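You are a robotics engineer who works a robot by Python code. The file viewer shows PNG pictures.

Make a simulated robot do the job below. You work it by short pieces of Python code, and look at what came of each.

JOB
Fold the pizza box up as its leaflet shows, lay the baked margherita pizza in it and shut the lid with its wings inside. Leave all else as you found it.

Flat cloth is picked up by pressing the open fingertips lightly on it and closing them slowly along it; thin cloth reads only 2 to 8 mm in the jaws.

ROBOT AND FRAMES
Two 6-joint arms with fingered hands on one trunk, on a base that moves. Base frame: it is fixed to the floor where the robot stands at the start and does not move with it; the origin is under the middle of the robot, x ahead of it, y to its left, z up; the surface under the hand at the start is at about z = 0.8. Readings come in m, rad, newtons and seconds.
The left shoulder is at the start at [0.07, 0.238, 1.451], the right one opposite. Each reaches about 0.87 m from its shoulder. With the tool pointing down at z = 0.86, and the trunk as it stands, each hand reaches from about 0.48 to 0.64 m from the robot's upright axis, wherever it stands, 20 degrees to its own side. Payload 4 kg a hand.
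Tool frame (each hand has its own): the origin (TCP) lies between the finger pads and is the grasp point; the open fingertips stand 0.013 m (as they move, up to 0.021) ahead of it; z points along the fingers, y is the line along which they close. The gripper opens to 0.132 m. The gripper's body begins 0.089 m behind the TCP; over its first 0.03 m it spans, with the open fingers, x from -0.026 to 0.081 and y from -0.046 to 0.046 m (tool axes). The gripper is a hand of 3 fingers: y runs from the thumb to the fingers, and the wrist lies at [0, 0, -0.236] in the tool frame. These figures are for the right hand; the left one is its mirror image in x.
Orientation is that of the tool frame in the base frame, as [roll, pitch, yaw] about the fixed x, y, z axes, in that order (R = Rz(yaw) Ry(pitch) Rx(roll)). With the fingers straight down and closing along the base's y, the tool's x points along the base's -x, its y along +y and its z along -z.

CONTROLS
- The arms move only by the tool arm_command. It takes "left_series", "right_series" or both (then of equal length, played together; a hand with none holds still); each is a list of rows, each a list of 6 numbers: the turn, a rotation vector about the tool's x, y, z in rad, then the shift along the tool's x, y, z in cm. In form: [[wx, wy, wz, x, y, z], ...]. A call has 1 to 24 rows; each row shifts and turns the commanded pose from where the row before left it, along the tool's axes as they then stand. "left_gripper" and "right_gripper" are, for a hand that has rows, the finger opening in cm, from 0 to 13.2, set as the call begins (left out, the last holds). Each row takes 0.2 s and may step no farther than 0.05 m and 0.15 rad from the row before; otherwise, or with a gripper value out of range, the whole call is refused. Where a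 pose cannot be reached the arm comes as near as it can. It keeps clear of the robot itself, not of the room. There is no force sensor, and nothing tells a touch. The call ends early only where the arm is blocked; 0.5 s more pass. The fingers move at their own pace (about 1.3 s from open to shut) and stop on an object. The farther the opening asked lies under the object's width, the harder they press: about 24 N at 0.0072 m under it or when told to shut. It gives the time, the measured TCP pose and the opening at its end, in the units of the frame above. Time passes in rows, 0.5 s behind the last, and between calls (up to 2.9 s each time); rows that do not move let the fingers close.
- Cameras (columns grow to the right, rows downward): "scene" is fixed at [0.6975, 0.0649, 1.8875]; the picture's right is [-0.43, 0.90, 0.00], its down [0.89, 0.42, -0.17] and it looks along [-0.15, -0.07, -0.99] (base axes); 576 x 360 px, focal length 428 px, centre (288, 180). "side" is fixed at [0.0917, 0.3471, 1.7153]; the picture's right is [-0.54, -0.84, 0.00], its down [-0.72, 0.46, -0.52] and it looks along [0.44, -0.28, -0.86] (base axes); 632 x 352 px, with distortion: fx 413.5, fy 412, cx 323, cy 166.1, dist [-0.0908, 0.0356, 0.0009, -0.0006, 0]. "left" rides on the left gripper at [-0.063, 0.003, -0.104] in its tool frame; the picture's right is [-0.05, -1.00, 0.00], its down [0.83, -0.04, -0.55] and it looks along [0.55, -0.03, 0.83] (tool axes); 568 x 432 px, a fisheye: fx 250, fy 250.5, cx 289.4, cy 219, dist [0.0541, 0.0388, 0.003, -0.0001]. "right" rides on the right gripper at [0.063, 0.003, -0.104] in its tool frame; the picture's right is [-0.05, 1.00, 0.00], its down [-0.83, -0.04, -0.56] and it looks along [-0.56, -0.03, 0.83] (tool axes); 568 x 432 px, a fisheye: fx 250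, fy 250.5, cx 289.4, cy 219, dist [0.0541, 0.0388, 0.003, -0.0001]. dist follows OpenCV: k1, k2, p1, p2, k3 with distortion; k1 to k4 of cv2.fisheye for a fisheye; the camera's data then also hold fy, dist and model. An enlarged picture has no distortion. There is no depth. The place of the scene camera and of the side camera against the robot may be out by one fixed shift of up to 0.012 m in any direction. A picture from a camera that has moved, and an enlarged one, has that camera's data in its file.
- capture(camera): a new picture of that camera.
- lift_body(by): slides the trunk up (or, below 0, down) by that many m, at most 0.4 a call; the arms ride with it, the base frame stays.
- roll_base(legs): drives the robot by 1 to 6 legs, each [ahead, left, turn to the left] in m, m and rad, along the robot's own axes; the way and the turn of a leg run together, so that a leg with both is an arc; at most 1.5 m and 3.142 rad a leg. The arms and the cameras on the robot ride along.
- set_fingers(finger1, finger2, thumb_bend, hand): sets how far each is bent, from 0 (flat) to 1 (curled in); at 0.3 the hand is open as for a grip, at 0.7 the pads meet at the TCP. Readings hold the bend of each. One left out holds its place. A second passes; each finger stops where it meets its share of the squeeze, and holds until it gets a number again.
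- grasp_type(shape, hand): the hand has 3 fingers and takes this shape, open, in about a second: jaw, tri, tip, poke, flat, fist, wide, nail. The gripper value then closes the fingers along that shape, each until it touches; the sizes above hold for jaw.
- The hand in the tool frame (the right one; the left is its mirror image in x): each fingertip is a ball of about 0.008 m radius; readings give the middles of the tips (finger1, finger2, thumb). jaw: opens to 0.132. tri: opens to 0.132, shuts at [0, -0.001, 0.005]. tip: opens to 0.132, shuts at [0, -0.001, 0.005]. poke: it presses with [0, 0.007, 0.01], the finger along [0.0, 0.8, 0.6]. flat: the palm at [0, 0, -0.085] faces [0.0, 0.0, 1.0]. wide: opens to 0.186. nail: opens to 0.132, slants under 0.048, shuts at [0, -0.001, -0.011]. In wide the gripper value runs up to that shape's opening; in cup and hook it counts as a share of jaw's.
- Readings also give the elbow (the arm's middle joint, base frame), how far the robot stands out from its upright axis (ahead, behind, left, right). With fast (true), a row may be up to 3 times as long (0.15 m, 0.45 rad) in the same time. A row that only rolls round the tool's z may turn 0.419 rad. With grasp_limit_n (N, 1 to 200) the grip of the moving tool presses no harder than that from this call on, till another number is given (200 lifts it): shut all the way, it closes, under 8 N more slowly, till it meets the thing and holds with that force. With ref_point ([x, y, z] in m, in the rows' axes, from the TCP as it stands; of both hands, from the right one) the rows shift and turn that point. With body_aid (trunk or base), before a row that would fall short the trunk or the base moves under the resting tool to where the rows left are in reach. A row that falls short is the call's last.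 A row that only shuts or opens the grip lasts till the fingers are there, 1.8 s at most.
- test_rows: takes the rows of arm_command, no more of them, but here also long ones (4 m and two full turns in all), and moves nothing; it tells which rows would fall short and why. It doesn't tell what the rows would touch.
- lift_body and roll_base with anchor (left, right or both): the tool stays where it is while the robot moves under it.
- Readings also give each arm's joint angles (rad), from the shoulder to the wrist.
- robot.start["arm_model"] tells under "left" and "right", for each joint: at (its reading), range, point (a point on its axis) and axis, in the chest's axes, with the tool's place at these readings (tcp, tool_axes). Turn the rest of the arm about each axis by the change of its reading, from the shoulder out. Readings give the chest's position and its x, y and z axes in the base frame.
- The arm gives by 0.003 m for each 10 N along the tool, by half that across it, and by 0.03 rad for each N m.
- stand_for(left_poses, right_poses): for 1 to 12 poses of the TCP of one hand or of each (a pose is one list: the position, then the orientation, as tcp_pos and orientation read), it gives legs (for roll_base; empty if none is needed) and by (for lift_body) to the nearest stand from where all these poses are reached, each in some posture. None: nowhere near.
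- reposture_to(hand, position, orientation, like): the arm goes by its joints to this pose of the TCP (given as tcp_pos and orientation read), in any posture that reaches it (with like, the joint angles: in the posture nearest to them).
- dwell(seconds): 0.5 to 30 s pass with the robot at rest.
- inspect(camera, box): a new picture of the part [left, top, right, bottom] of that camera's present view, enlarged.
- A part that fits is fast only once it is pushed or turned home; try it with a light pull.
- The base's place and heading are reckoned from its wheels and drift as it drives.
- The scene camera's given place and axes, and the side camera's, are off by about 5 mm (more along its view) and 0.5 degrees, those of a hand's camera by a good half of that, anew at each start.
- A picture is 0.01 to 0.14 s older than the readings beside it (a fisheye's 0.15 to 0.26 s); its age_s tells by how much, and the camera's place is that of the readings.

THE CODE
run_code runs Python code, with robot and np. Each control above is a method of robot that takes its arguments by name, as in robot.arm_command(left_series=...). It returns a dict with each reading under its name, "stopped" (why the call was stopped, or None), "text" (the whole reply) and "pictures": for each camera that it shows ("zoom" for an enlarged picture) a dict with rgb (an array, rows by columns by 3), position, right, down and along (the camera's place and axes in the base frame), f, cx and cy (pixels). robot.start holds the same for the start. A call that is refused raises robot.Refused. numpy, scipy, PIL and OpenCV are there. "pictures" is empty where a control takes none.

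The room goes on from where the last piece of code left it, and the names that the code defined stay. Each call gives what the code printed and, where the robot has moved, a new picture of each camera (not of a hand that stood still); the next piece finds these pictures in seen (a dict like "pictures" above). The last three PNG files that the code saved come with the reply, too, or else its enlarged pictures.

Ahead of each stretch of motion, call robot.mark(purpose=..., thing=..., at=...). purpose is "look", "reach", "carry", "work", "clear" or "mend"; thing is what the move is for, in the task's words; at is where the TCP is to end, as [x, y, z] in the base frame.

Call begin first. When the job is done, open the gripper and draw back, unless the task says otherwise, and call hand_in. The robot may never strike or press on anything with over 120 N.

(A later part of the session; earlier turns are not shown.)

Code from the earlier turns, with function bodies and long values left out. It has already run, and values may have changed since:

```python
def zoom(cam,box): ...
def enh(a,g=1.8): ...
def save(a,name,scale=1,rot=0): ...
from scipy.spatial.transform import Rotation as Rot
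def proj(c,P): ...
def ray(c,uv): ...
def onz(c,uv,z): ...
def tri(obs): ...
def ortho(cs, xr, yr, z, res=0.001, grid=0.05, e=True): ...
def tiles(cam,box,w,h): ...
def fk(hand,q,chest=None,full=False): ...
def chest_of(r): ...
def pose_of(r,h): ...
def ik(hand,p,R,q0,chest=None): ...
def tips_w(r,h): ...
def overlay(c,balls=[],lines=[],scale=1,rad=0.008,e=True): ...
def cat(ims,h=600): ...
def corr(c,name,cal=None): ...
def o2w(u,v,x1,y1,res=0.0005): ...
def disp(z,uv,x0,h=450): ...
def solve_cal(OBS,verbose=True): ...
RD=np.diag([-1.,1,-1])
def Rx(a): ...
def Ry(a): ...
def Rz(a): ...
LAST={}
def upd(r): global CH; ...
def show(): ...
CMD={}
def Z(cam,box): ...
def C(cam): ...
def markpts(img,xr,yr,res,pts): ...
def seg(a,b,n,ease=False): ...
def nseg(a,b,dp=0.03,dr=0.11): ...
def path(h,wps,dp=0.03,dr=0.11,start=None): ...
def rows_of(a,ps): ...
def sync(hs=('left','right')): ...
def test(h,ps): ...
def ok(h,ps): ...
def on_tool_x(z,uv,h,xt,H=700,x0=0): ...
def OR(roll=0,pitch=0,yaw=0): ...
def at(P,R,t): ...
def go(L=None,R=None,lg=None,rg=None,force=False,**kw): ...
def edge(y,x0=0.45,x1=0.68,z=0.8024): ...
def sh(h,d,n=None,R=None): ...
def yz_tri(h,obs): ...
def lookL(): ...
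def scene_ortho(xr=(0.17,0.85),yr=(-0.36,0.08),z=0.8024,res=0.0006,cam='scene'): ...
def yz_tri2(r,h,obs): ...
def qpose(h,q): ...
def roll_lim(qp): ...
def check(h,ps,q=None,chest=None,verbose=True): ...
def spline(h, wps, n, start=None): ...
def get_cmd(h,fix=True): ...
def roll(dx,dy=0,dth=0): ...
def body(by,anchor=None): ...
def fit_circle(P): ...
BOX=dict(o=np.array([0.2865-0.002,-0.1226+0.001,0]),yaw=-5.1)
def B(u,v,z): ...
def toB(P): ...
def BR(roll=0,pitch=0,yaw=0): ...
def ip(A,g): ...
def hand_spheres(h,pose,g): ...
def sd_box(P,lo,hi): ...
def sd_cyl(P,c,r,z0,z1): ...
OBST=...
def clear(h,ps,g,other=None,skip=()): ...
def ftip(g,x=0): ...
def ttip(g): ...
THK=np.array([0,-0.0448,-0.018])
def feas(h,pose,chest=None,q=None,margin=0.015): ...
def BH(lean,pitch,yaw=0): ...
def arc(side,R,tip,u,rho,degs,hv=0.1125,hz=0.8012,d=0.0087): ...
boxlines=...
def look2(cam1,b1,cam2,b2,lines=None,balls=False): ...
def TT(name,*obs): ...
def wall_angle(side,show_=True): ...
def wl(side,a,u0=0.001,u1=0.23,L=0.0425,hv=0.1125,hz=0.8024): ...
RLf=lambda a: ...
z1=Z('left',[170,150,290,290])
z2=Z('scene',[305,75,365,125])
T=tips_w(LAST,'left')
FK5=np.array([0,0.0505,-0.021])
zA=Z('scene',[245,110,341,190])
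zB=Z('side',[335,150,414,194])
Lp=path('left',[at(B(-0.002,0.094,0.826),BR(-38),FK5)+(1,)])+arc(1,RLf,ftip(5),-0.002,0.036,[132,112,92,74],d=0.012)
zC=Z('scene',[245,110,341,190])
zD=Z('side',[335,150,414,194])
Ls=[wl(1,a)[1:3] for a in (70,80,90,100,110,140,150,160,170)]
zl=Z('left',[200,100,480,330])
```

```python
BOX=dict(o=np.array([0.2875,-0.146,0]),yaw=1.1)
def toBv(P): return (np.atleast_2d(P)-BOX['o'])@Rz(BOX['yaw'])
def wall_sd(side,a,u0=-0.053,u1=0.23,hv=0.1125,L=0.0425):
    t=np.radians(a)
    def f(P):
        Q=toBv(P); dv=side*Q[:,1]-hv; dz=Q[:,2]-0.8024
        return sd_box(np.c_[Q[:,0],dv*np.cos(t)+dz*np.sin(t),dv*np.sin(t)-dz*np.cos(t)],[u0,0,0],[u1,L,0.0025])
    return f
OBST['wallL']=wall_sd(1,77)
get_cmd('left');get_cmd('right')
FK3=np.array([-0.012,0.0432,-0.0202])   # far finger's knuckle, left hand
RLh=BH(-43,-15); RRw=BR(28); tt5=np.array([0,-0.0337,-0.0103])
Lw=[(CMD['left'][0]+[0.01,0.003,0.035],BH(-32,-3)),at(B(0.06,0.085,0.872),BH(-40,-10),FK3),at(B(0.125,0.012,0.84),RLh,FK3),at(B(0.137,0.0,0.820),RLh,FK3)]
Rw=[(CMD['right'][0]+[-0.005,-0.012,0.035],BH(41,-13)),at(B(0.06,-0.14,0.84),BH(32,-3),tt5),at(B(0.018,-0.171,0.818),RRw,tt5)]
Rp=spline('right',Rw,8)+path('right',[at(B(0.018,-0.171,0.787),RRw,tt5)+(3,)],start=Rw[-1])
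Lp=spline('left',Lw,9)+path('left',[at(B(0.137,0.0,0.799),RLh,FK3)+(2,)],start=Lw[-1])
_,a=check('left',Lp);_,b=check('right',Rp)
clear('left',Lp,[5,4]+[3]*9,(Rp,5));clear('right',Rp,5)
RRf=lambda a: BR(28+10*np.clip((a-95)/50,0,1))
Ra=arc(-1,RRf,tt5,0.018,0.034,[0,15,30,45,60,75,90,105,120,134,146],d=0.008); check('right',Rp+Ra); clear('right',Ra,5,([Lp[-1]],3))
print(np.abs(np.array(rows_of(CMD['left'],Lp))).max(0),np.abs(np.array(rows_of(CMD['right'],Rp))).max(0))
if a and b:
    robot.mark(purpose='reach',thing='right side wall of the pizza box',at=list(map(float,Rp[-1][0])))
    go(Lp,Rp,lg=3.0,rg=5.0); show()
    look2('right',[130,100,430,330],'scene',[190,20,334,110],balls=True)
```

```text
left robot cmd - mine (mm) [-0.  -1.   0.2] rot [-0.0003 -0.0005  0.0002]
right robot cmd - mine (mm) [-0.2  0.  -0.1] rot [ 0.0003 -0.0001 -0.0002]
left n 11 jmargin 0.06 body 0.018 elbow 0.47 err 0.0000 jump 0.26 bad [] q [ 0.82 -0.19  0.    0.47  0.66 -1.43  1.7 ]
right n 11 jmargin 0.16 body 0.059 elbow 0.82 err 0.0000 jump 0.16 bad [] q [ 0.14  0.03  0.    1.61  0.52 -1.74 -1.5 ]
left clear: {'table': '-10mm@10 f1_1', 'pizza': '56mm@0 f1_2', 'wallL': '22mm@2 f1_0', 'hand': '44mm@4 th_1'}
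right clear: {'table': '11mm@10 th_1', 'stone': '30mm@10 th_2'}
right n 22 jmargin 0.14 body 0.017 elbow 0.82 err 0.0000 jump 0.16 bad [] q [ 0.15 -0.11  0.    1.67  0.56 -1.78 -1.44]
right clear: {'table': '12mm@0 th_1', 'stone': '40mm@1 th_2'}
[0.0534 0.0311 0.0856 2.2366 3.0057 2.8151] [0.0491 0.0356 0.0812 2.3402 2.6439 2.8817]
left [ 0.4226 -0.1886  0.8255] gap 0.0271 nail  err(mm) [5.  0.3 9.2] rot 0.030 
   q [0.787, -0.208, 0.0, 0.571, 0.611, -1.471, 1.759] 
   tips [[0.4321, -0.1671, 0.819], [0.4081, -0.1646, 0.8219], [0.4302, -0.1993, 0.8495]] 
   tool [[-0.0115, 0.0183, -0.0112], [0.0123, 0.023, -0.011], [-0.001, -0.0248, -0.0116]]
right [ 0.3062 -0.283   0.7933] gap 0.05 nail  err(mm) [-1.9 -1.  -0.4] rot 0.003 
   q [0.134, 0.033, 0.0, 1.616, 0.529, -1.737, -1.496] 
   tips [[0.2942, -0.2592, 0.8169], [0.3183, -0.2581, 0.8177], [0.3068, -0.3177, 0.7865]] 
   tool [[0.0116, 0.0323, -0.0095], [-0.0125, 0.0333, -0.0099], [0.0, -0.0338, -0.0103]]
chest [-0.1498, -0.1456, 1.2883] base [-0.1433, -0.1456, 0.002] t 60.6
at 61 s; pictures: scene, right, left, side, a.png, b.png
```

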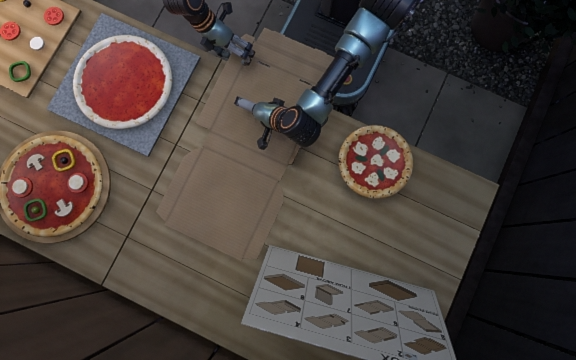

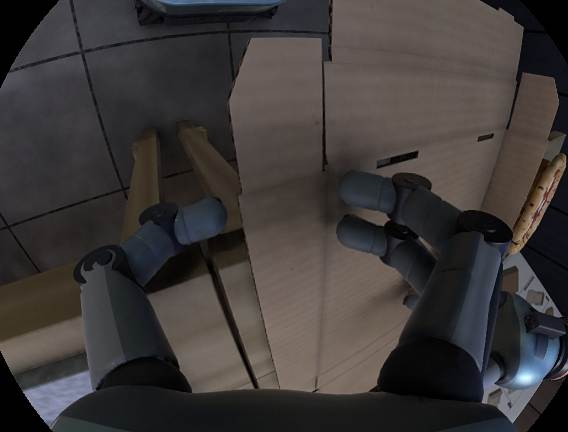

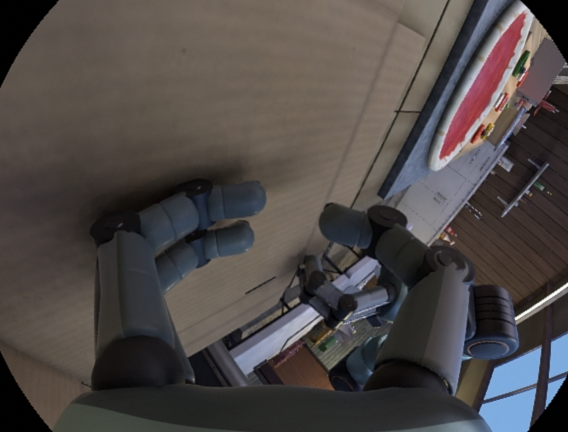

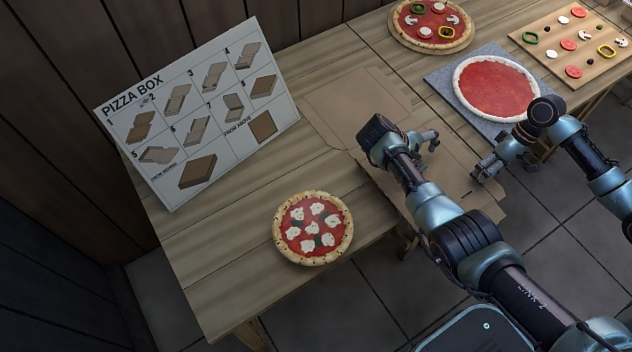

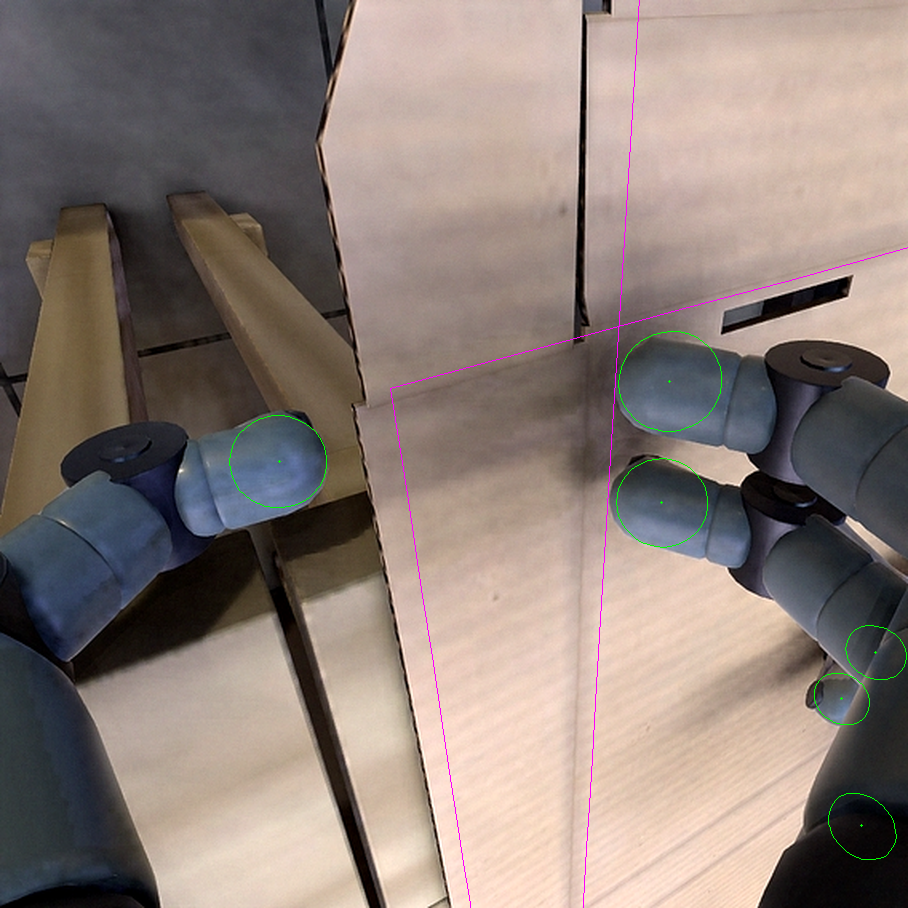

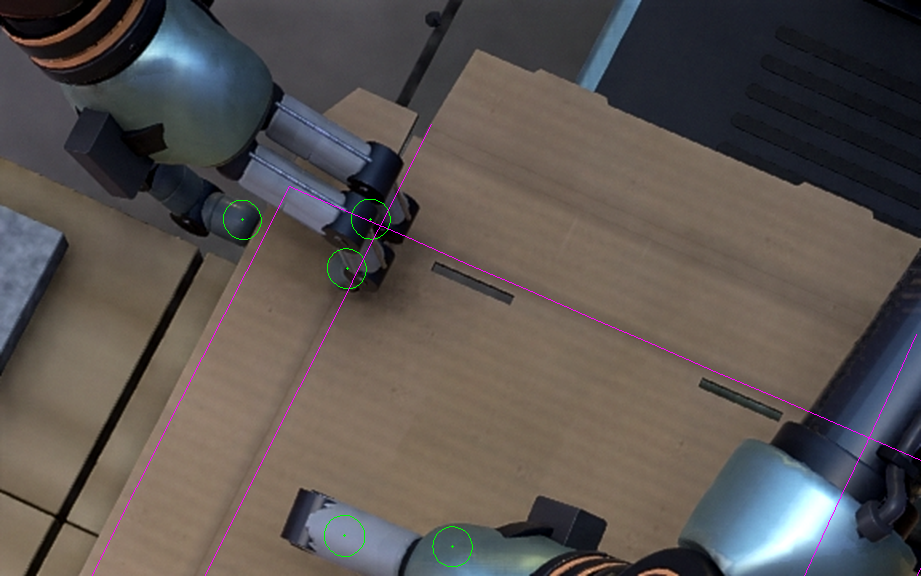

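```python
BOX['o']+=np.array([0.0005,-0.004,0])
robot.mark(purpose='work',thing='right side wall of the pizza box',at=list(map(float,arc(-1,RRf,tt5,0.018,0.034,[140],d=0.008)[0][0])))
Rp=path('right',[at(B(0.018,-0.147,0.7865),RRw,tt5)+(2,)])+arc(-1,RRf,tt5,0.018,0.034,[0,15,30,45,60,75,90,105,120,132,140],d=0.008)
Lp=sh('left',[0,0,-0.004],2)
check('right',Rp);check('left',Lp)
go(Lp,Rp); show()
Ls=[wl(-1,a)[1:3] for a in (110,120,130,140,150)]+boxlines()
save(overlay(Z('scene',[170,30,314,190]),[],Ls,2),'a.png'); save(overlay(Z('right',[130,100,430,330]),[],Ls,1.6),'b.png'); save(overlay(Z('side',[390,120,548,240]),[],Ls,2),'c.png')
```

```text
right n 13 jmargin 0.14 body 0.035 elbow 1.59 err 0.0000 jump 0.06 bad [] q [ 0.16 -0.1   0.    1.67  0.56 -1.79 -1.44]
left n 2 jmargin 0.21 body 0.121 elbow 0.34 err 0.0000 jump 0.19 bad [] q [ 0.87 -0.19  0.    0.34  0.67 -1.38  1.66]
left [ 0.4269 -0.1886  0.827 ] gap 0.0303 nail  err(mm) [ 9.3  0.3 14.7] rot 0.046 
   q [0.808, -0.211, 0.0, 0.541, 0.599, -1.454, 1.754] 
   tips [[0.4357, -0.166, 0.8169], [0.4124, -0.1645, 0.8235], [0.4342, -0.1996, 0.851]] 
   tool [[-0.0118, 0.0218, -0.0088], [0.0123, 0.023, -0.011], [-0.001, -0.0248, -0.0116]]
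right [ 0.3067 -0.2101  0.8443] gap 0.0454 nail  err(mm) [-0.4 -2.   3.1] rot 0.004 
   q [0.147, -0.099, 0.0, 1.695, 0.562, -1.799, -1.431] 
   tips [[0.2946, -0.1903, 0.8713], [0.3187, -0.1892, 0.8723], [0.3076, -0.2391, 0.8381]] 
   tool [[0.0116, 0.0323, -0.0095], [-0.0125, 0.0333, -0.0099], [-0.0003, -0.0269, -0.0125]]
chest [-0.1513, -0.1472, 1.2887] base [-0.1432, -0.1456, 0.004] t 63.7
at 64 s; pictures: scene, right, left, side, a.png, b.png, c.png
```

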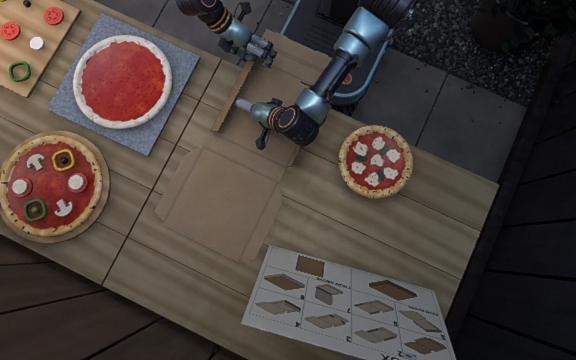

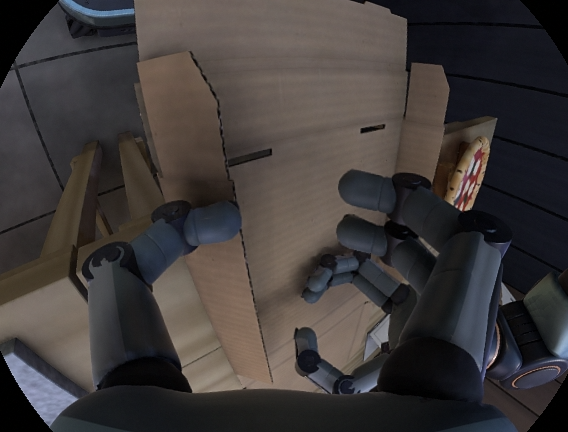

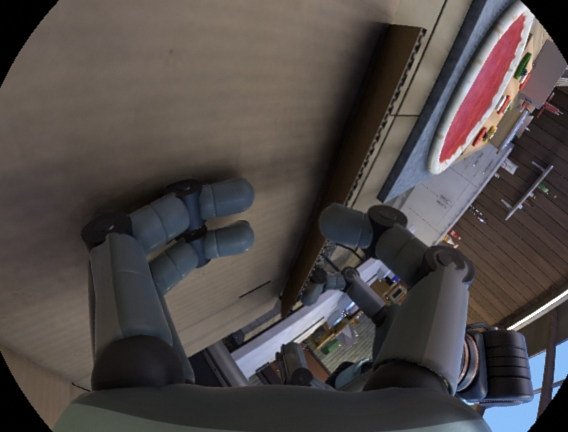

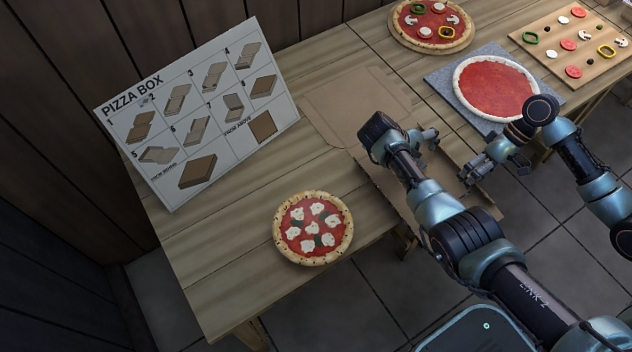

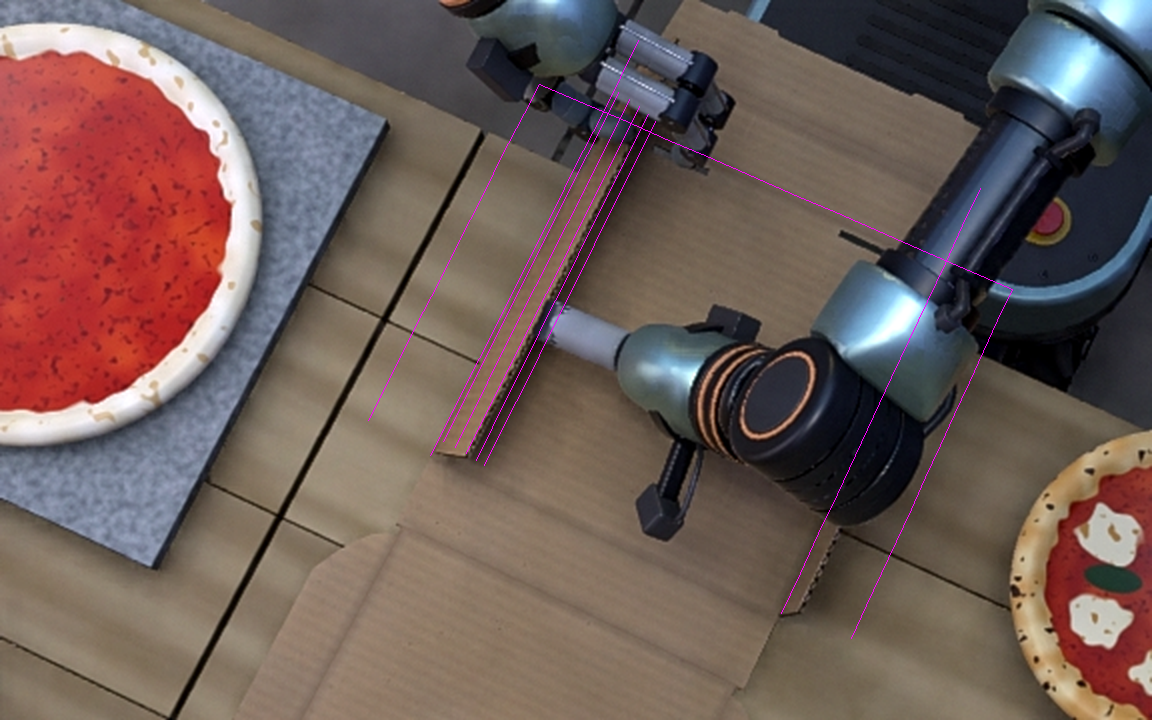

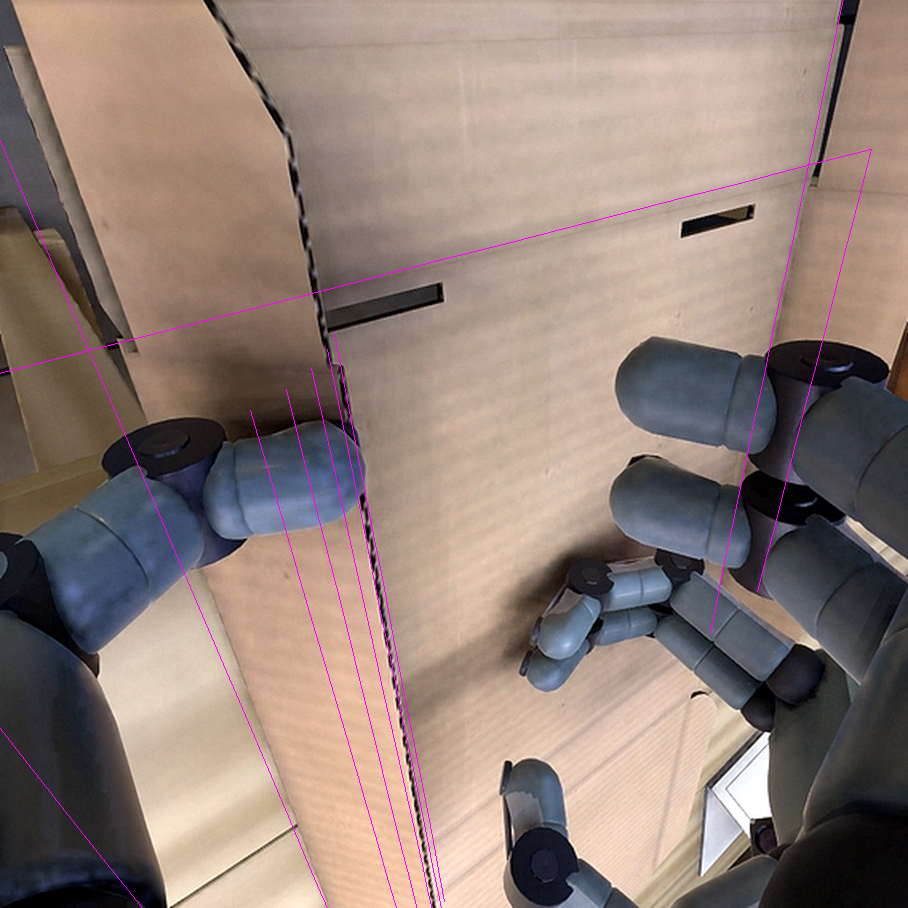

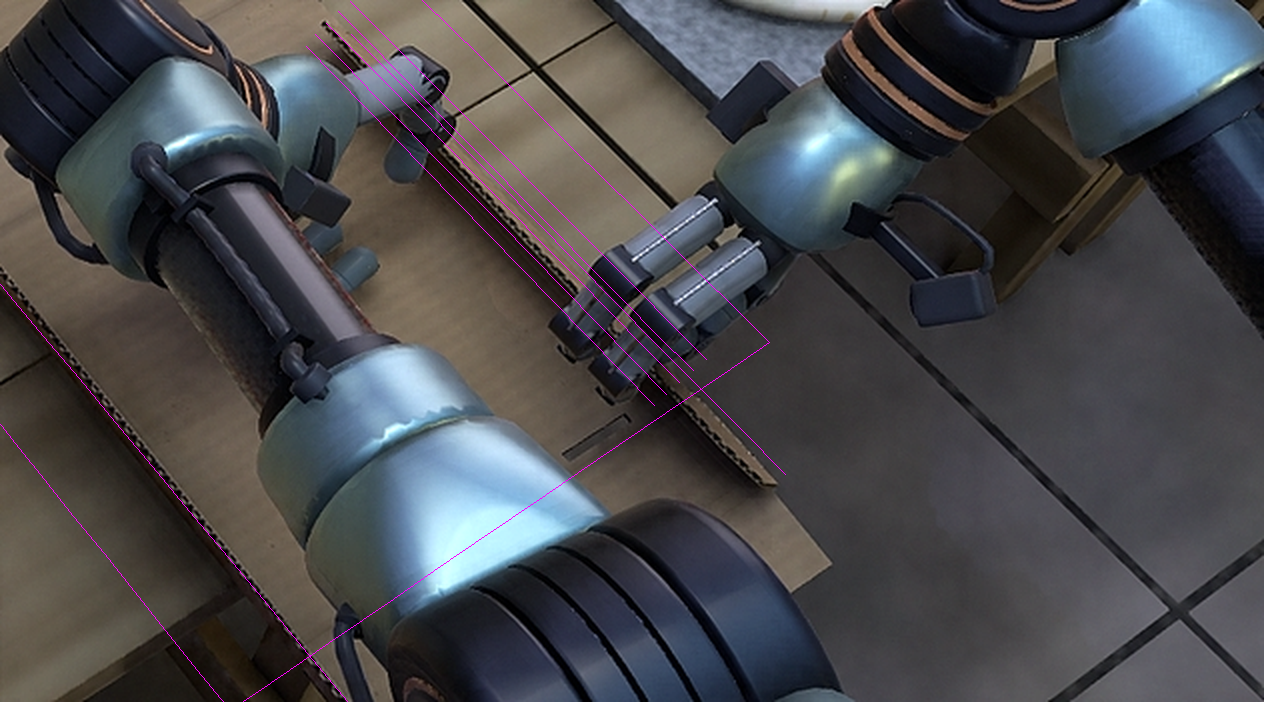

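```python
BOX['o']+=np.array([0.002,0.003,0]); BOX['yaw']=0.0
def ear_pt(side,psi,s=0.040,r=0.021,alpha=77,off=0.0115):
    a=np.radians(alpha);p=np.radians(psi)
    er=np.array([0,side*np.cos(a),np.sin(a)]);n=np.array([0,-side*np.sin(a),np.cos(a)]);eu=np.array([1.,0,0])
    d=-np.cos(p)*eu+np.sin(p)*n; m=-np.cos(p)*n-np.sin(p)*eu
    return B(*(np.array([0.001,side*0.1125,0.8024])+r*er+s*d+off*m))
Rp=sh('right',[0,0.001,-0.006],2)
go(None,Rp); zA=Z('scene',[170,60,266,160])
def BP(lean,pitch,yaw): return Rz(BOX['yaw'])@Rx(lean)@Rz(yaw)@Rx(0)@RD@Rot.from_euler('x',pitch,degrees=True).as_matrix()
print(BP(30,20,-90)[:,2],BP(30,-20,-90)[:,2])
Rp=arc(-1,RRf,tt5,0.018,0.036,[125,100,75],d=0.013)
RRe0=BH(30,5,-30)
Rp+=path('right',[at(B(-0.005,-0.145,0.828),BH(29,2,-12),tt5)+(2,),at(ear_pt(-1,0,off=0.019),RRe0,tt5)+(3,)],start=Rp[-1])
Lp=sh('left',[0,0,0.006],4)
check('right',Rp); OBST['wallR']=wall_sd(-1,76); clear('right',Rp[2:],5,([CMD['left']],3))
robot.mark(purpose='reach',thing='right ear of the pizza box',at=list(map(float,Rp[-1][0])))
go(Lp,Rp); show()
Ls=[wl(-1,a)[1:3] for a in (70,80,90,130,140,150)]+boxlines()
save(np.concatenate([overlay(zA,[],Ls,1.5),overlay(Z('scene',[170,60,266,160]),[],Ls,1.5)],1),'a.png')
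T=tips_w(LAST,'right'); save(overlay(Z('right',[130,100,430,330]),T,Ls,1.6),'b.png'); save(overlay(Z('side',[390,120,548,240]),T,Ls,2),'c.png')
```

```text
[-0.342   0.4698 -0.8138] [ 0.342   0.4698 -0.8138]
right n 8 jmargin 0.14 body 0.033 elbow 1.71 err 0.0000 jump 0.10 bad [] q [-0.03 -0.05  0.    1.88  0.48 -1.75 -0.96]
right clear: {'table': '31mm@0 th_0', 'stone': '58mm@0 th_2', 'wallR': '2mm@0 th_0'}
left [ 0.4266 -0.1888  0.8288] gap 0.0304 nail  err(mm) [ 9.   0.1 10.5] rot 0.033 
   q [0.791, -0.209, 0.0, 0.576, 0.613, -1.477, 1.747] 
   tips [[0.4356, -0.1643, 0.8183], [0.4124, -0.1646, 0.8249], [0.4338, -0.1995, 0.853]] 
   tool [[-0.0118, 0.0234, -0.0102], [0.0123, 0.023, -0.011], [-0.001, -0.0248, -0.0116]]
right [ 0.2674 -0.252   0.826 ] gap 0.0502 nail  err(mm) [0.1 0.3 0.3] rot 0.003 
   q [-0.044, -0.052, 0.0, 1.909, 0.48, -1.758, -0.951] 
   tips [[0.2714, -0.2275, 0.8515], [0.2931, -0.2374, 0.8481], [0.2505, -0.2825, 0.8183]] 
   tool [[0.0116, 0.0323, -0.0095], [-0.0125, 0.0333, -0.0099], [0.0003, -0.0343, -0.0098]]
chest [-0.1472, -0.1467, 1.288] base [-0.1432, -0.1456, 0.002] t 66.7
at 67 s; pictures: scene, right, side, a.png, b.png, c.png
```

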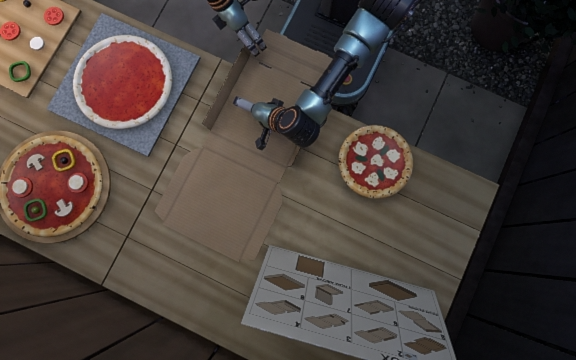

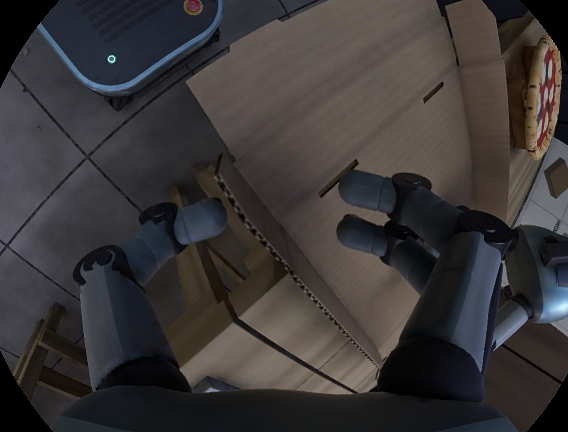

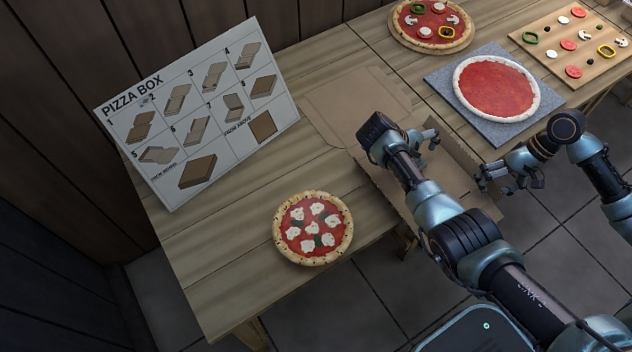

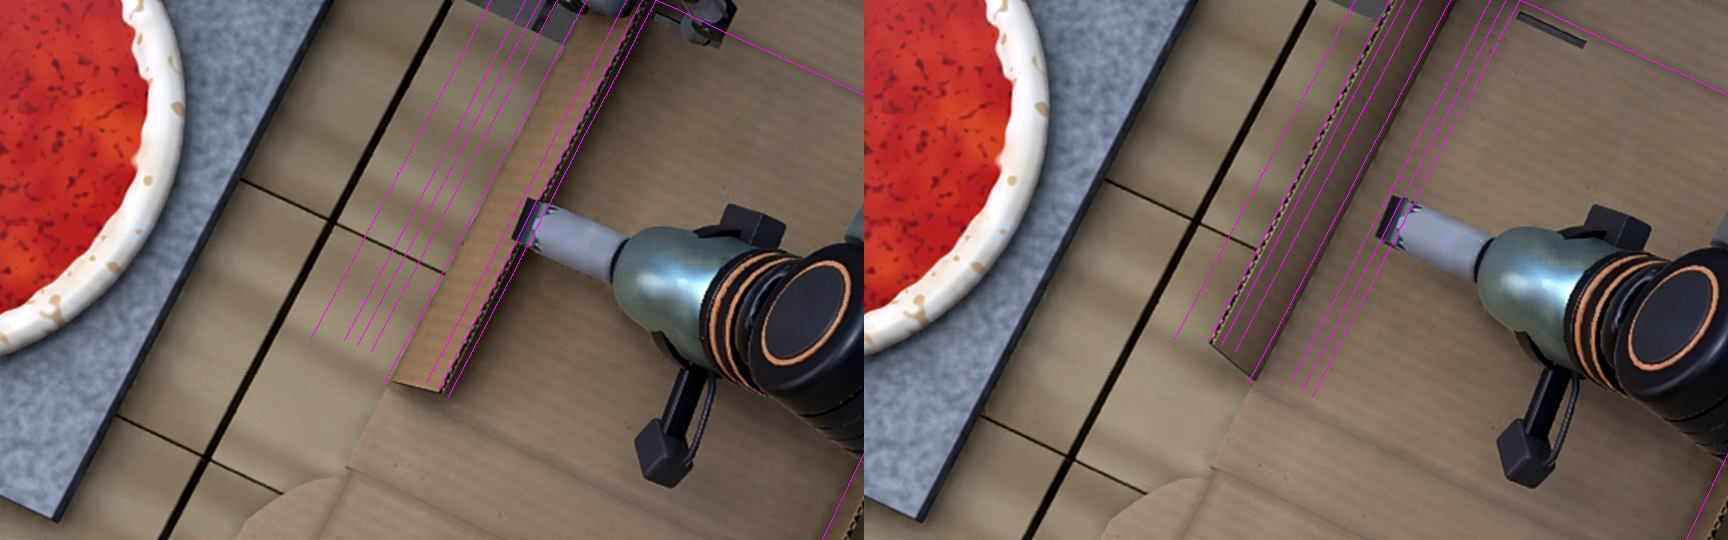

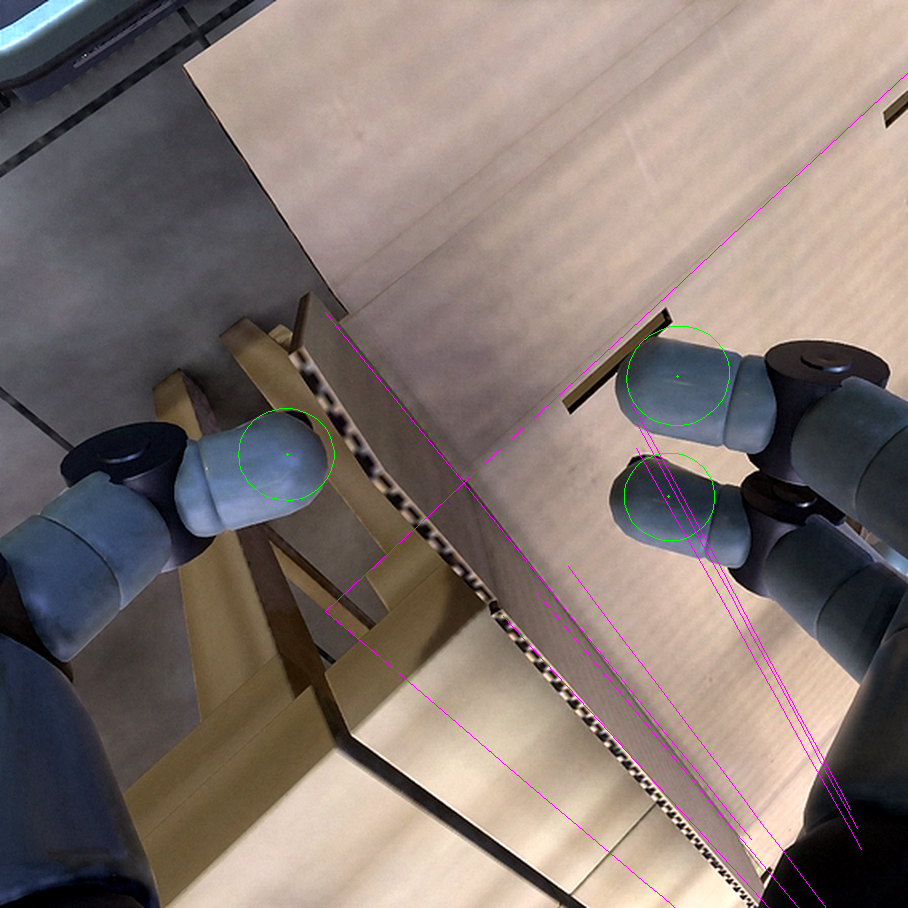

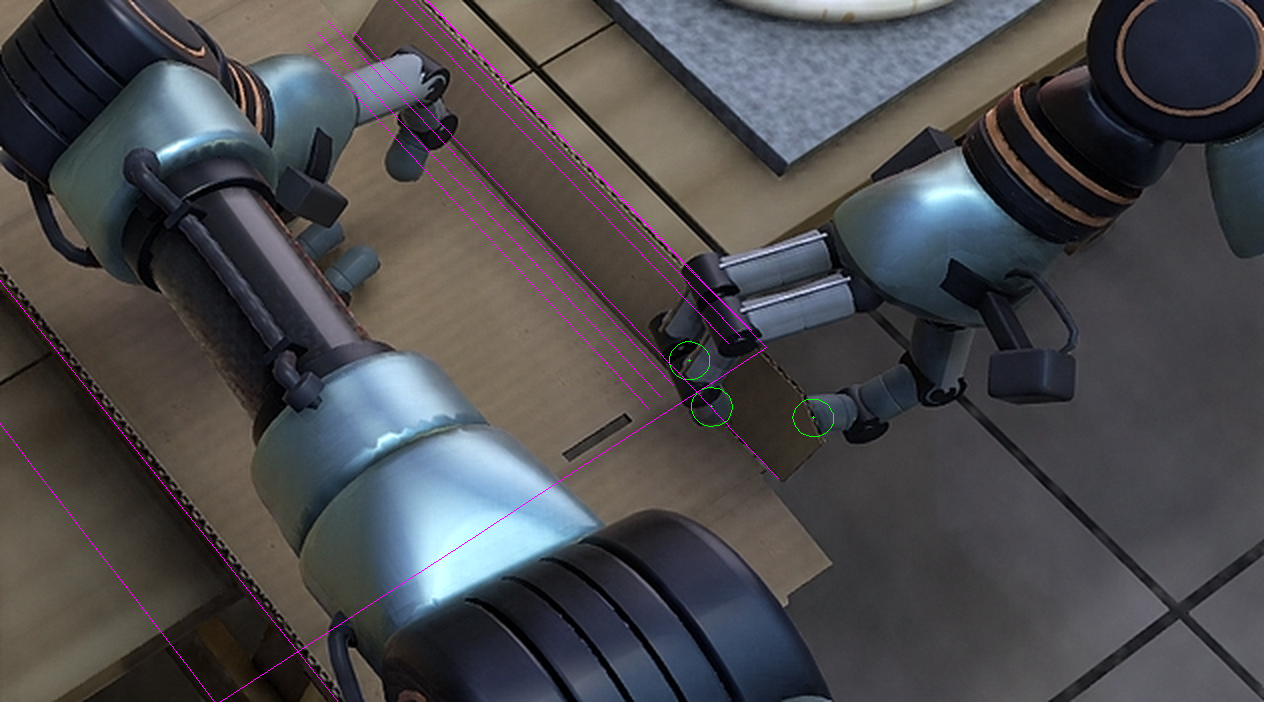

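```python
def ear_R(side,psi):
    k=np.clip(psi/110,0,1)
    return BH(-side*(30+9*k),5+12*k,-30-45*k) if side<0 else None
Rp=[at(ear_pt(-1,p,alpha=73+5*min(p,40)/40,r=0.022),ear_R(-1,p),tt5) for p in (10,25,40,55,70,85,100,115,130)]
check('right',Rp); clear('right',Rp,5,([CMD['left']],3))
OBST['wallR']=wall_sd(-1,76,u0=0);clear('right',Rp,5)
print(np.abs(np.array(rows_of(CMD['right'],Rp))).max(0))
if check('right',Rp,verbose=False)[1]:
    robot.mark(purpose='work',thing='right ear of the pizza box',at=list(map(float,Rp[-1][0])))
    go(None,Rp); show()
    def earl(side,psi,alpha=77): return [ear_pt(side,psi,s,r,alpha,0) for s,r in ((0,0.0405),(0.034,0.0405),(0.054,0.03),(0.054,0.003),(0,0.003))]
    Ls=[earl(-1,p)[:2] for p in (90,110,130)]+boxlines()
    T=tips_w(LAST,'right'); save(overlay(Z('right',[130,100,430,330]),T,Ls,1.6),'b.png'); save(overlay(Z('side',[410,150,515,220]),T,Ls,2),'c.png');save(overlay(Z('scene',[205,20,301,90]),T,Ls,2),'a.png')
```

```text
right n 9 jmargin 0.26 body 0.020 elbow 1.73 err 0.0000 jump 0.09 bad [] q [ 0.07 -0.07  0.    1.73  0.61 -1.52 -0.31]
right clear: {'table': '30mm@8 th_0', 'wallR': '-10mm@3 th_1', 'hand': '30mm@8 f2_1'}
right clear: {'table': '30mm@8 th_0', 'wallR': '9mm@8 th_2'}
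[0.0321 0.0113 0.0922 0.7301 1.1093 0.3285]
left [ 0.4265 -0.1894  0.8273] gap 0.0298 nail  err(mm) [ 8.9 -0.5  9. ] rot 0.029 
   q [0.789, -0.208, 0.0, 0.579, 0.611, -1.477, 1.751] 
   tips [[0.4357, -0.1658, 0.8175], [0.4122, -0.1653, 0.8234], [0.4338, -0.2, 0.8515]] 
   tool [[-0.0119, 0.0222, -0.0102], [0.0123, 0.023, -0.011], [-0.001, -0.0248, -0.0116]]
right [ 0.3399 -0.2144  0.8382] gap 0.0498 nail  err(mm) [ 0.1 -0.8 -0.7] rot 0.003 
   q [0.063, -0.07, 0.0, 1.744, 0.611, -1.531, -0.305] 
   tips [[0.3611, -0.2051, 0.8652], [0.3722, -0.2233, 0.8538], [0.3072, -0.2281, 0.8315]] 
   tool [[0.0116, 0.0323, -0.0095], [-0.0125, 0.0333, -0.0099], [0.0002, -0.0343, -0.011]]
chest [-0.1469, -0.1464, 1.288] base [-0.1433, -0.1456, 0.002] t 68.9
at 69 s; pictures: scene, right, side, b.png, c.png, a.png
```

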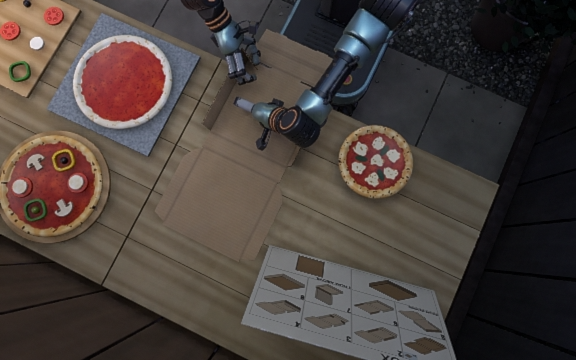

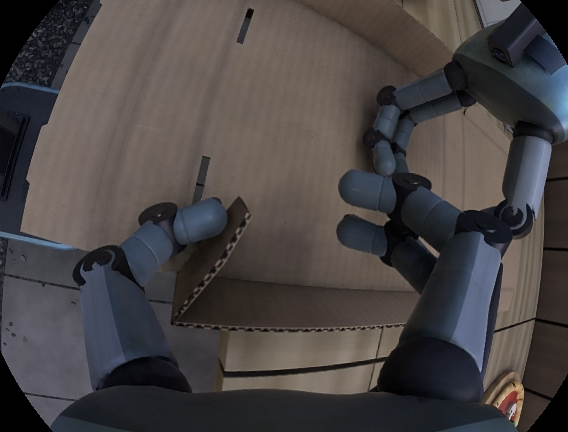

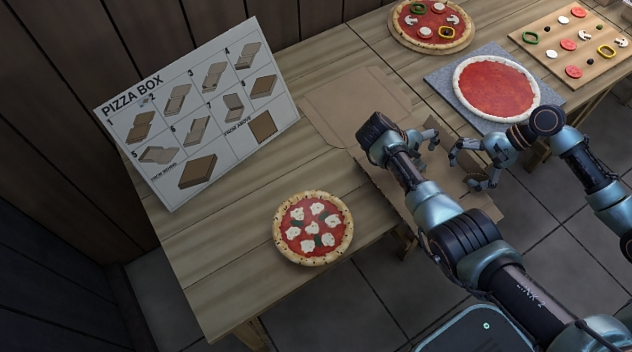

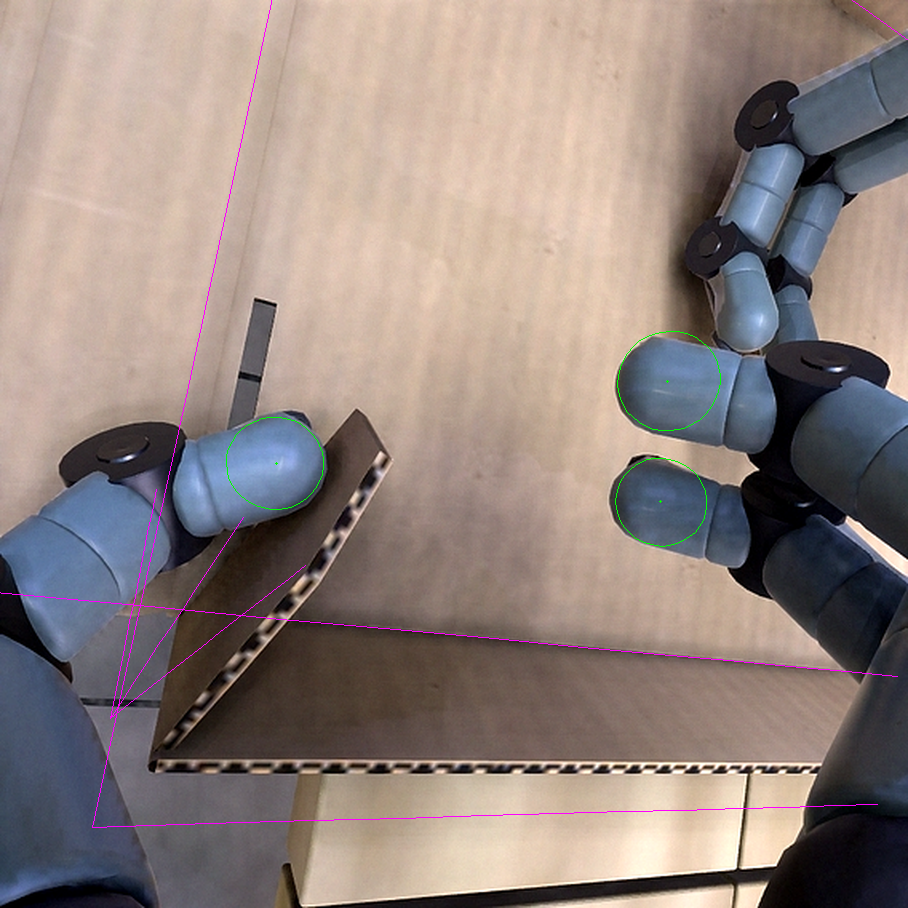

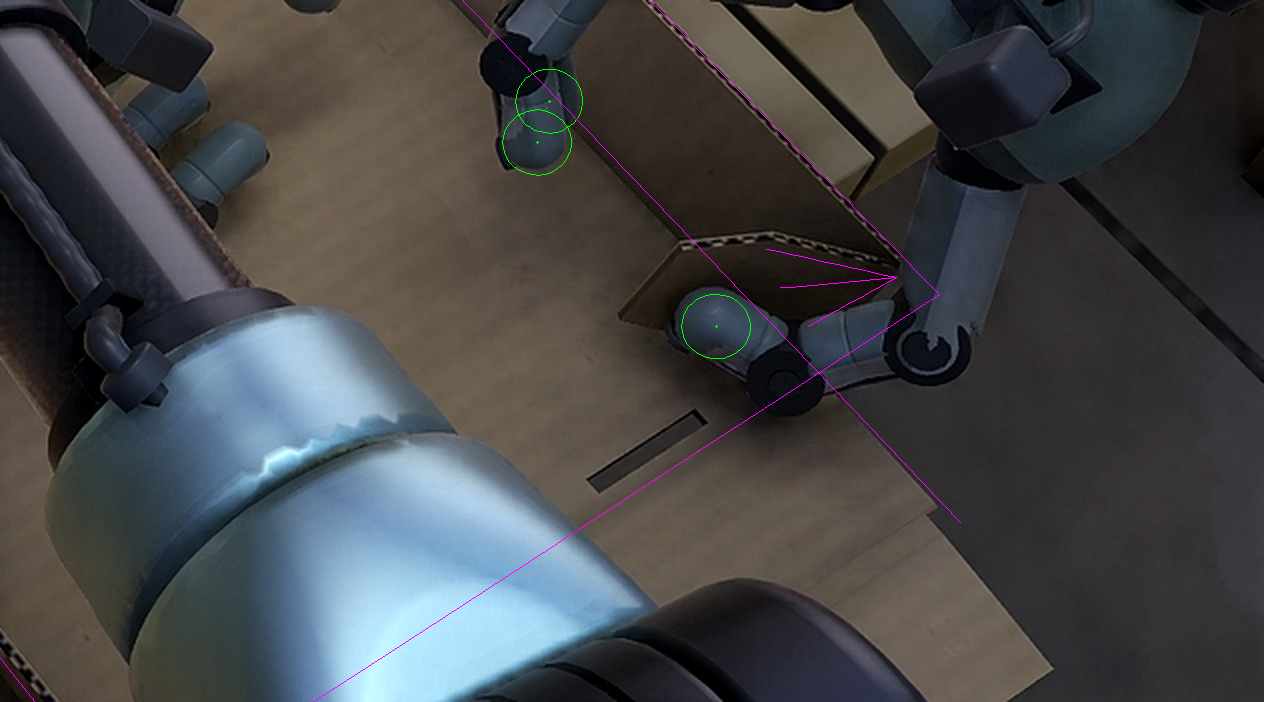

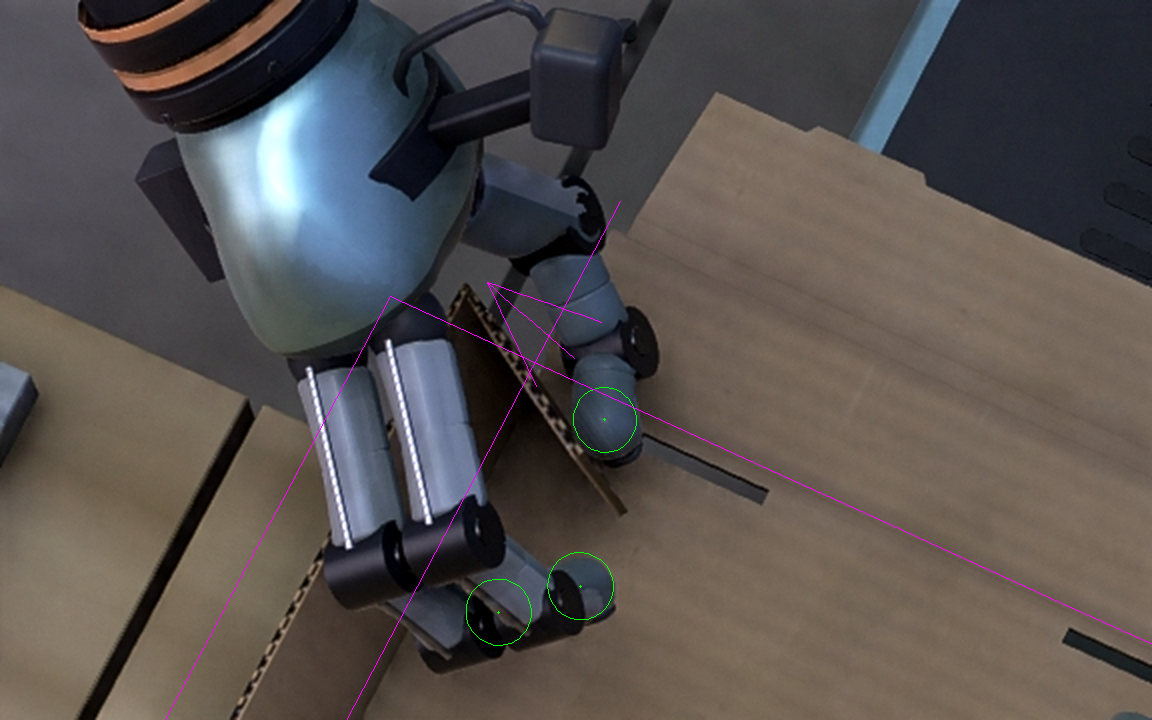

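```python
BOX['o']+=np.array([0.0015,-0.001,0])
OBST['wallL']=wall_sd(1,76,u0=0); OBST['wallR']=wall_sd(-1,70,u0=0)
def ear_sd(side,psi,alpha):
    o=ear_pt(side,psi,0,0,alpha,0); ds=(ear_pt(side,psi,1,0,alpha,0)-o); dr=ear_pt(side,psi,0,1,alpha,0)-o; dm=ear_pt(side,psi,0,0,alpha,1)-o
    return lambda P: sd_box((P-o)@np.array([ds,dr,dm]).T,[0,0.003,0],[0.054,0.0405,0.0025])
OBST['earL']=ear_sd(1,3,76); OBST['earR']=ear_sd(-1,65,71)
Rq=[at(ear_pt(-1,136,alpha=74,r=0.022),ear_R(-1,130),tt5)]
Rq+=[at(ear_pt(-1,p,alpha=72,r=0.024,off=0.014),ear_R(-1,130),tt5) for p in (112,88,64)]
RRh=BH(43,-15)
Rw=[at(ear_pt(-1,58,alpha=72,r=0.06,off=0.016),BH(39,12,-62),tt5),at(B(0.08,-0.07,0.868),BH(43,-8,-22),THK),at(B(0.135,-0.04,0.835),RRh,THK)]
Rp=Rq+spline('right',Rw,11,start=Rq[-1])+path('right',[at(B(0.135,-0.04,0.802),RRh,THK)+(2,)],start=Rw[-1])
RLe0=BH(-32,28,-112)
Lw=[(CMD['left'][0]+[-0.008,0.012,0.05],BH(-43,-12,-5)),at(B(0.02,0.075,0.885),BH(-38,12,-60),tt5),at(B(-0.04,0.143,0.862),BH(-33,26,-105),tt5),at(ear_pt(1,0,alpha=76,r=0.024,off=0.021),RLe0,tt5)]
Lp=[CMD['left']]+spline('left',Lw,18)
_,a=check('left',Lp);_,b=check('right',Rp)
clear('left',Lp[2:],5,(Rp[2:],5));clear('right',Rp[3:],[5]*3+[3]*20)
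print(np.abs(np.array(rows_of(CMD['left'],Lp))).max(0),np.abs(np.array(rows_of(CMD['right'],Rp))).max(0))
print(max(np.linalg.norm(r_[:3]) for r_ in rows_of(CMD['left'],Lp)),max(np.linalg.norm(r_[:3]) for r_ in rows_of(CMD['right'],Rp)))
def ear_RL(psi):
    k=np.clip(psi/110,0,1); return BH(-(32+8*k),28-10*k,-112+10*k)
La=[at(ear_pt(1,p,alpha=76,r=0.023),ear_RL(p),tt5) for p in (5,20,35,50,65,80,95,110,124,136)]
check('left',Lp+La); clear('left',La,5,([Rp[-1]],3),skip=('earL',))
```

```text
left n 19 jmargin 0.19 body 0.006 elbow 0.50 err 0.0000 jump 0.40 bad [] q [-0.24  0.04  0.    2.03  0.61 -1.34 -0.52]
right n 17 jmargin 0.22 body 0.086 elbow 0.28 err 0.0000 jump 0.25 bad [] q [ 0.93 -0.12  0.    0.28  0.71 -1.42 -1.55]
left clear: {'table': '40mm@0 f1_1', 'wallL': '7mm@16 f2_0', 'earL': '11mm@16 th_0', 'hand': '48mm@0 th_1'}
right clear: {'table': '-6mm@13 th_1', 'wallR': '26mm@4 th_1', 'earR': '3mm@0 th_0'}
[0.0322 0.0263 0.1377 1.7579 2.2216 3.7417] [0.0323 0.0426 0.0904 1.3611 2.3678 2.239 ]
0.14168630241459412 0.09435957347836763
left n 29 jmargin 0.19 body 0.006 elbow 0.50 err 0.0000 jump 0.40 bad [] q [ 0.08 -0.06  0.    1.71  0.65 -1.51 -0.28]
left clear: {'table': '28mm@9 th_0', 'wallL': '6mm@9 th_2', 'hand': '51mm@9 f1_1'}
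at 69 s; pictures: none, as the robot has not moved
```

```python
go(None,Rq)
THK5=np.array([0,-0.0515,-0.0195]); RRh=BH(44,-14)
Rw=[at(ear_pt(-1,56,alpha=72,r=0.06,off=0.017),BH(39,12,-62),tt5),at(B(0.07,-0.075,0.868),BH(43,-8,-22),THK5),at(B(0.12,-0.045,0.835),RRh,THK5)]
Rp=spline('right',Rw,15)+path('right',[at(B(0.12,-0.045,0.803),RRh,THK5)+(3,)],start=Rw[-1])
Lw=[(CMD['left'][0]+[-0.006,0.016,0.05],BH(-44,-12,-5)),at(B(0.02,0.08,0.885),BH(-38,12,-60),tt5),at(B(-0.04,0.143,0.864),BH(-33,27,-106),tt5),at(ear_pt(1,0,alpha=76,r=0.025,off=0.021),BH(-32,30,-114),tt5)]
Lp=spline('left',Lw,18)
_,a=check('left',Lp);_,b=check('right',Rp)
clear('left',Lp[1:],5,(Rp[1:],5));clear('right',Rp,5)
if a and b:
    robot.mark(purpose='reach',thing='left ear of the pizza box',at=list(map(float,Lp[-1][0])))
    go(Lp,Rp,lg=5.0); show()
    Ls=[earl(-1,p,71)[:2] for p in (50,70,90)]+[earl(1,0,76)]+boxlines()
    T=tips_w(LAST,'left'); save(overlay(Z('left',[130,100,430,330]),T,Ls,1.6),'b.png'); save(overlay(Z('side',[360,150,518,260]),T,Ls,2),'c.png');save(overlay(Z('scene',[205,20,349,130]),T,Ls,2),'a.png')
```

```text
left n 18 jmargin 0.21 body 0.034 elbow 0.89 err 0.0000 jump 0.31 bad [] q [-0.26  0.04  0.    2.04  0.61 -1.3  -0.57]
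right n 18 jmargin 0.21 body 0.081 elbow 0.66 err 0.0000 jump 0.12 bad [] q [ 0.73 -0.13  0.    0.66  0.69 -1.55 -1.45]
left clear: {'table': '40mm@0 f1_1', 'wallL': '10mm@16 f2_0', 'earL': '11mm@16 th_0', 'hand': '55mm@4 th_1'}
right clear: {'table': '-5mm@17 th_1', 'wallR': '23mm@5 th_1', 'earR': '8mm@0 th_0'}
left [ 0.2803 -0.0244  0.8376] gap 0.0501 nail  err(mm) [0.4 1.8 1.9] rot 0.002 
   q [-0.264, 0.035, 0.0, 2.053, 0.607, -1.306, -0.571] 
   tips [[0.2916, -0.04, 0.8681], [0.3064, -0.0217, 0.8633], [0.2518, -0.0068, 0.8244]] 
   tool [[-0.012, 0.0328, -0.0093], [0.012, 0.0335, -0.0092], [-0.0004, -0.034, -0.0117]]
right [ 0.419  -0.1424  0.8329] gap 0.0498 nail  err(mm) [2.2 0.  8.8] rot 0.030 
   q [0.716, -0.14, 0.0, 0.733, 0.656, -1.588, -1.395] 
   tips [[0.415, -0.1248, 0.8636], [0.4386, -0.1246, 0.8586], [0.4151, -0.1734, 0.8198]] 
   tool [[0.0116, 0.0323, -0.0095], [-0.0125, 0.0333, -0.0099], [0.0002, -0.0321, -0.0109]]
chest [-0.1502, -0.1448, 1.2886] base [-0.1433, -0.1456, 0.004] t 75.1
at 75 s; pictures: scene, right, left, side, b.png, c.png, a.png
```

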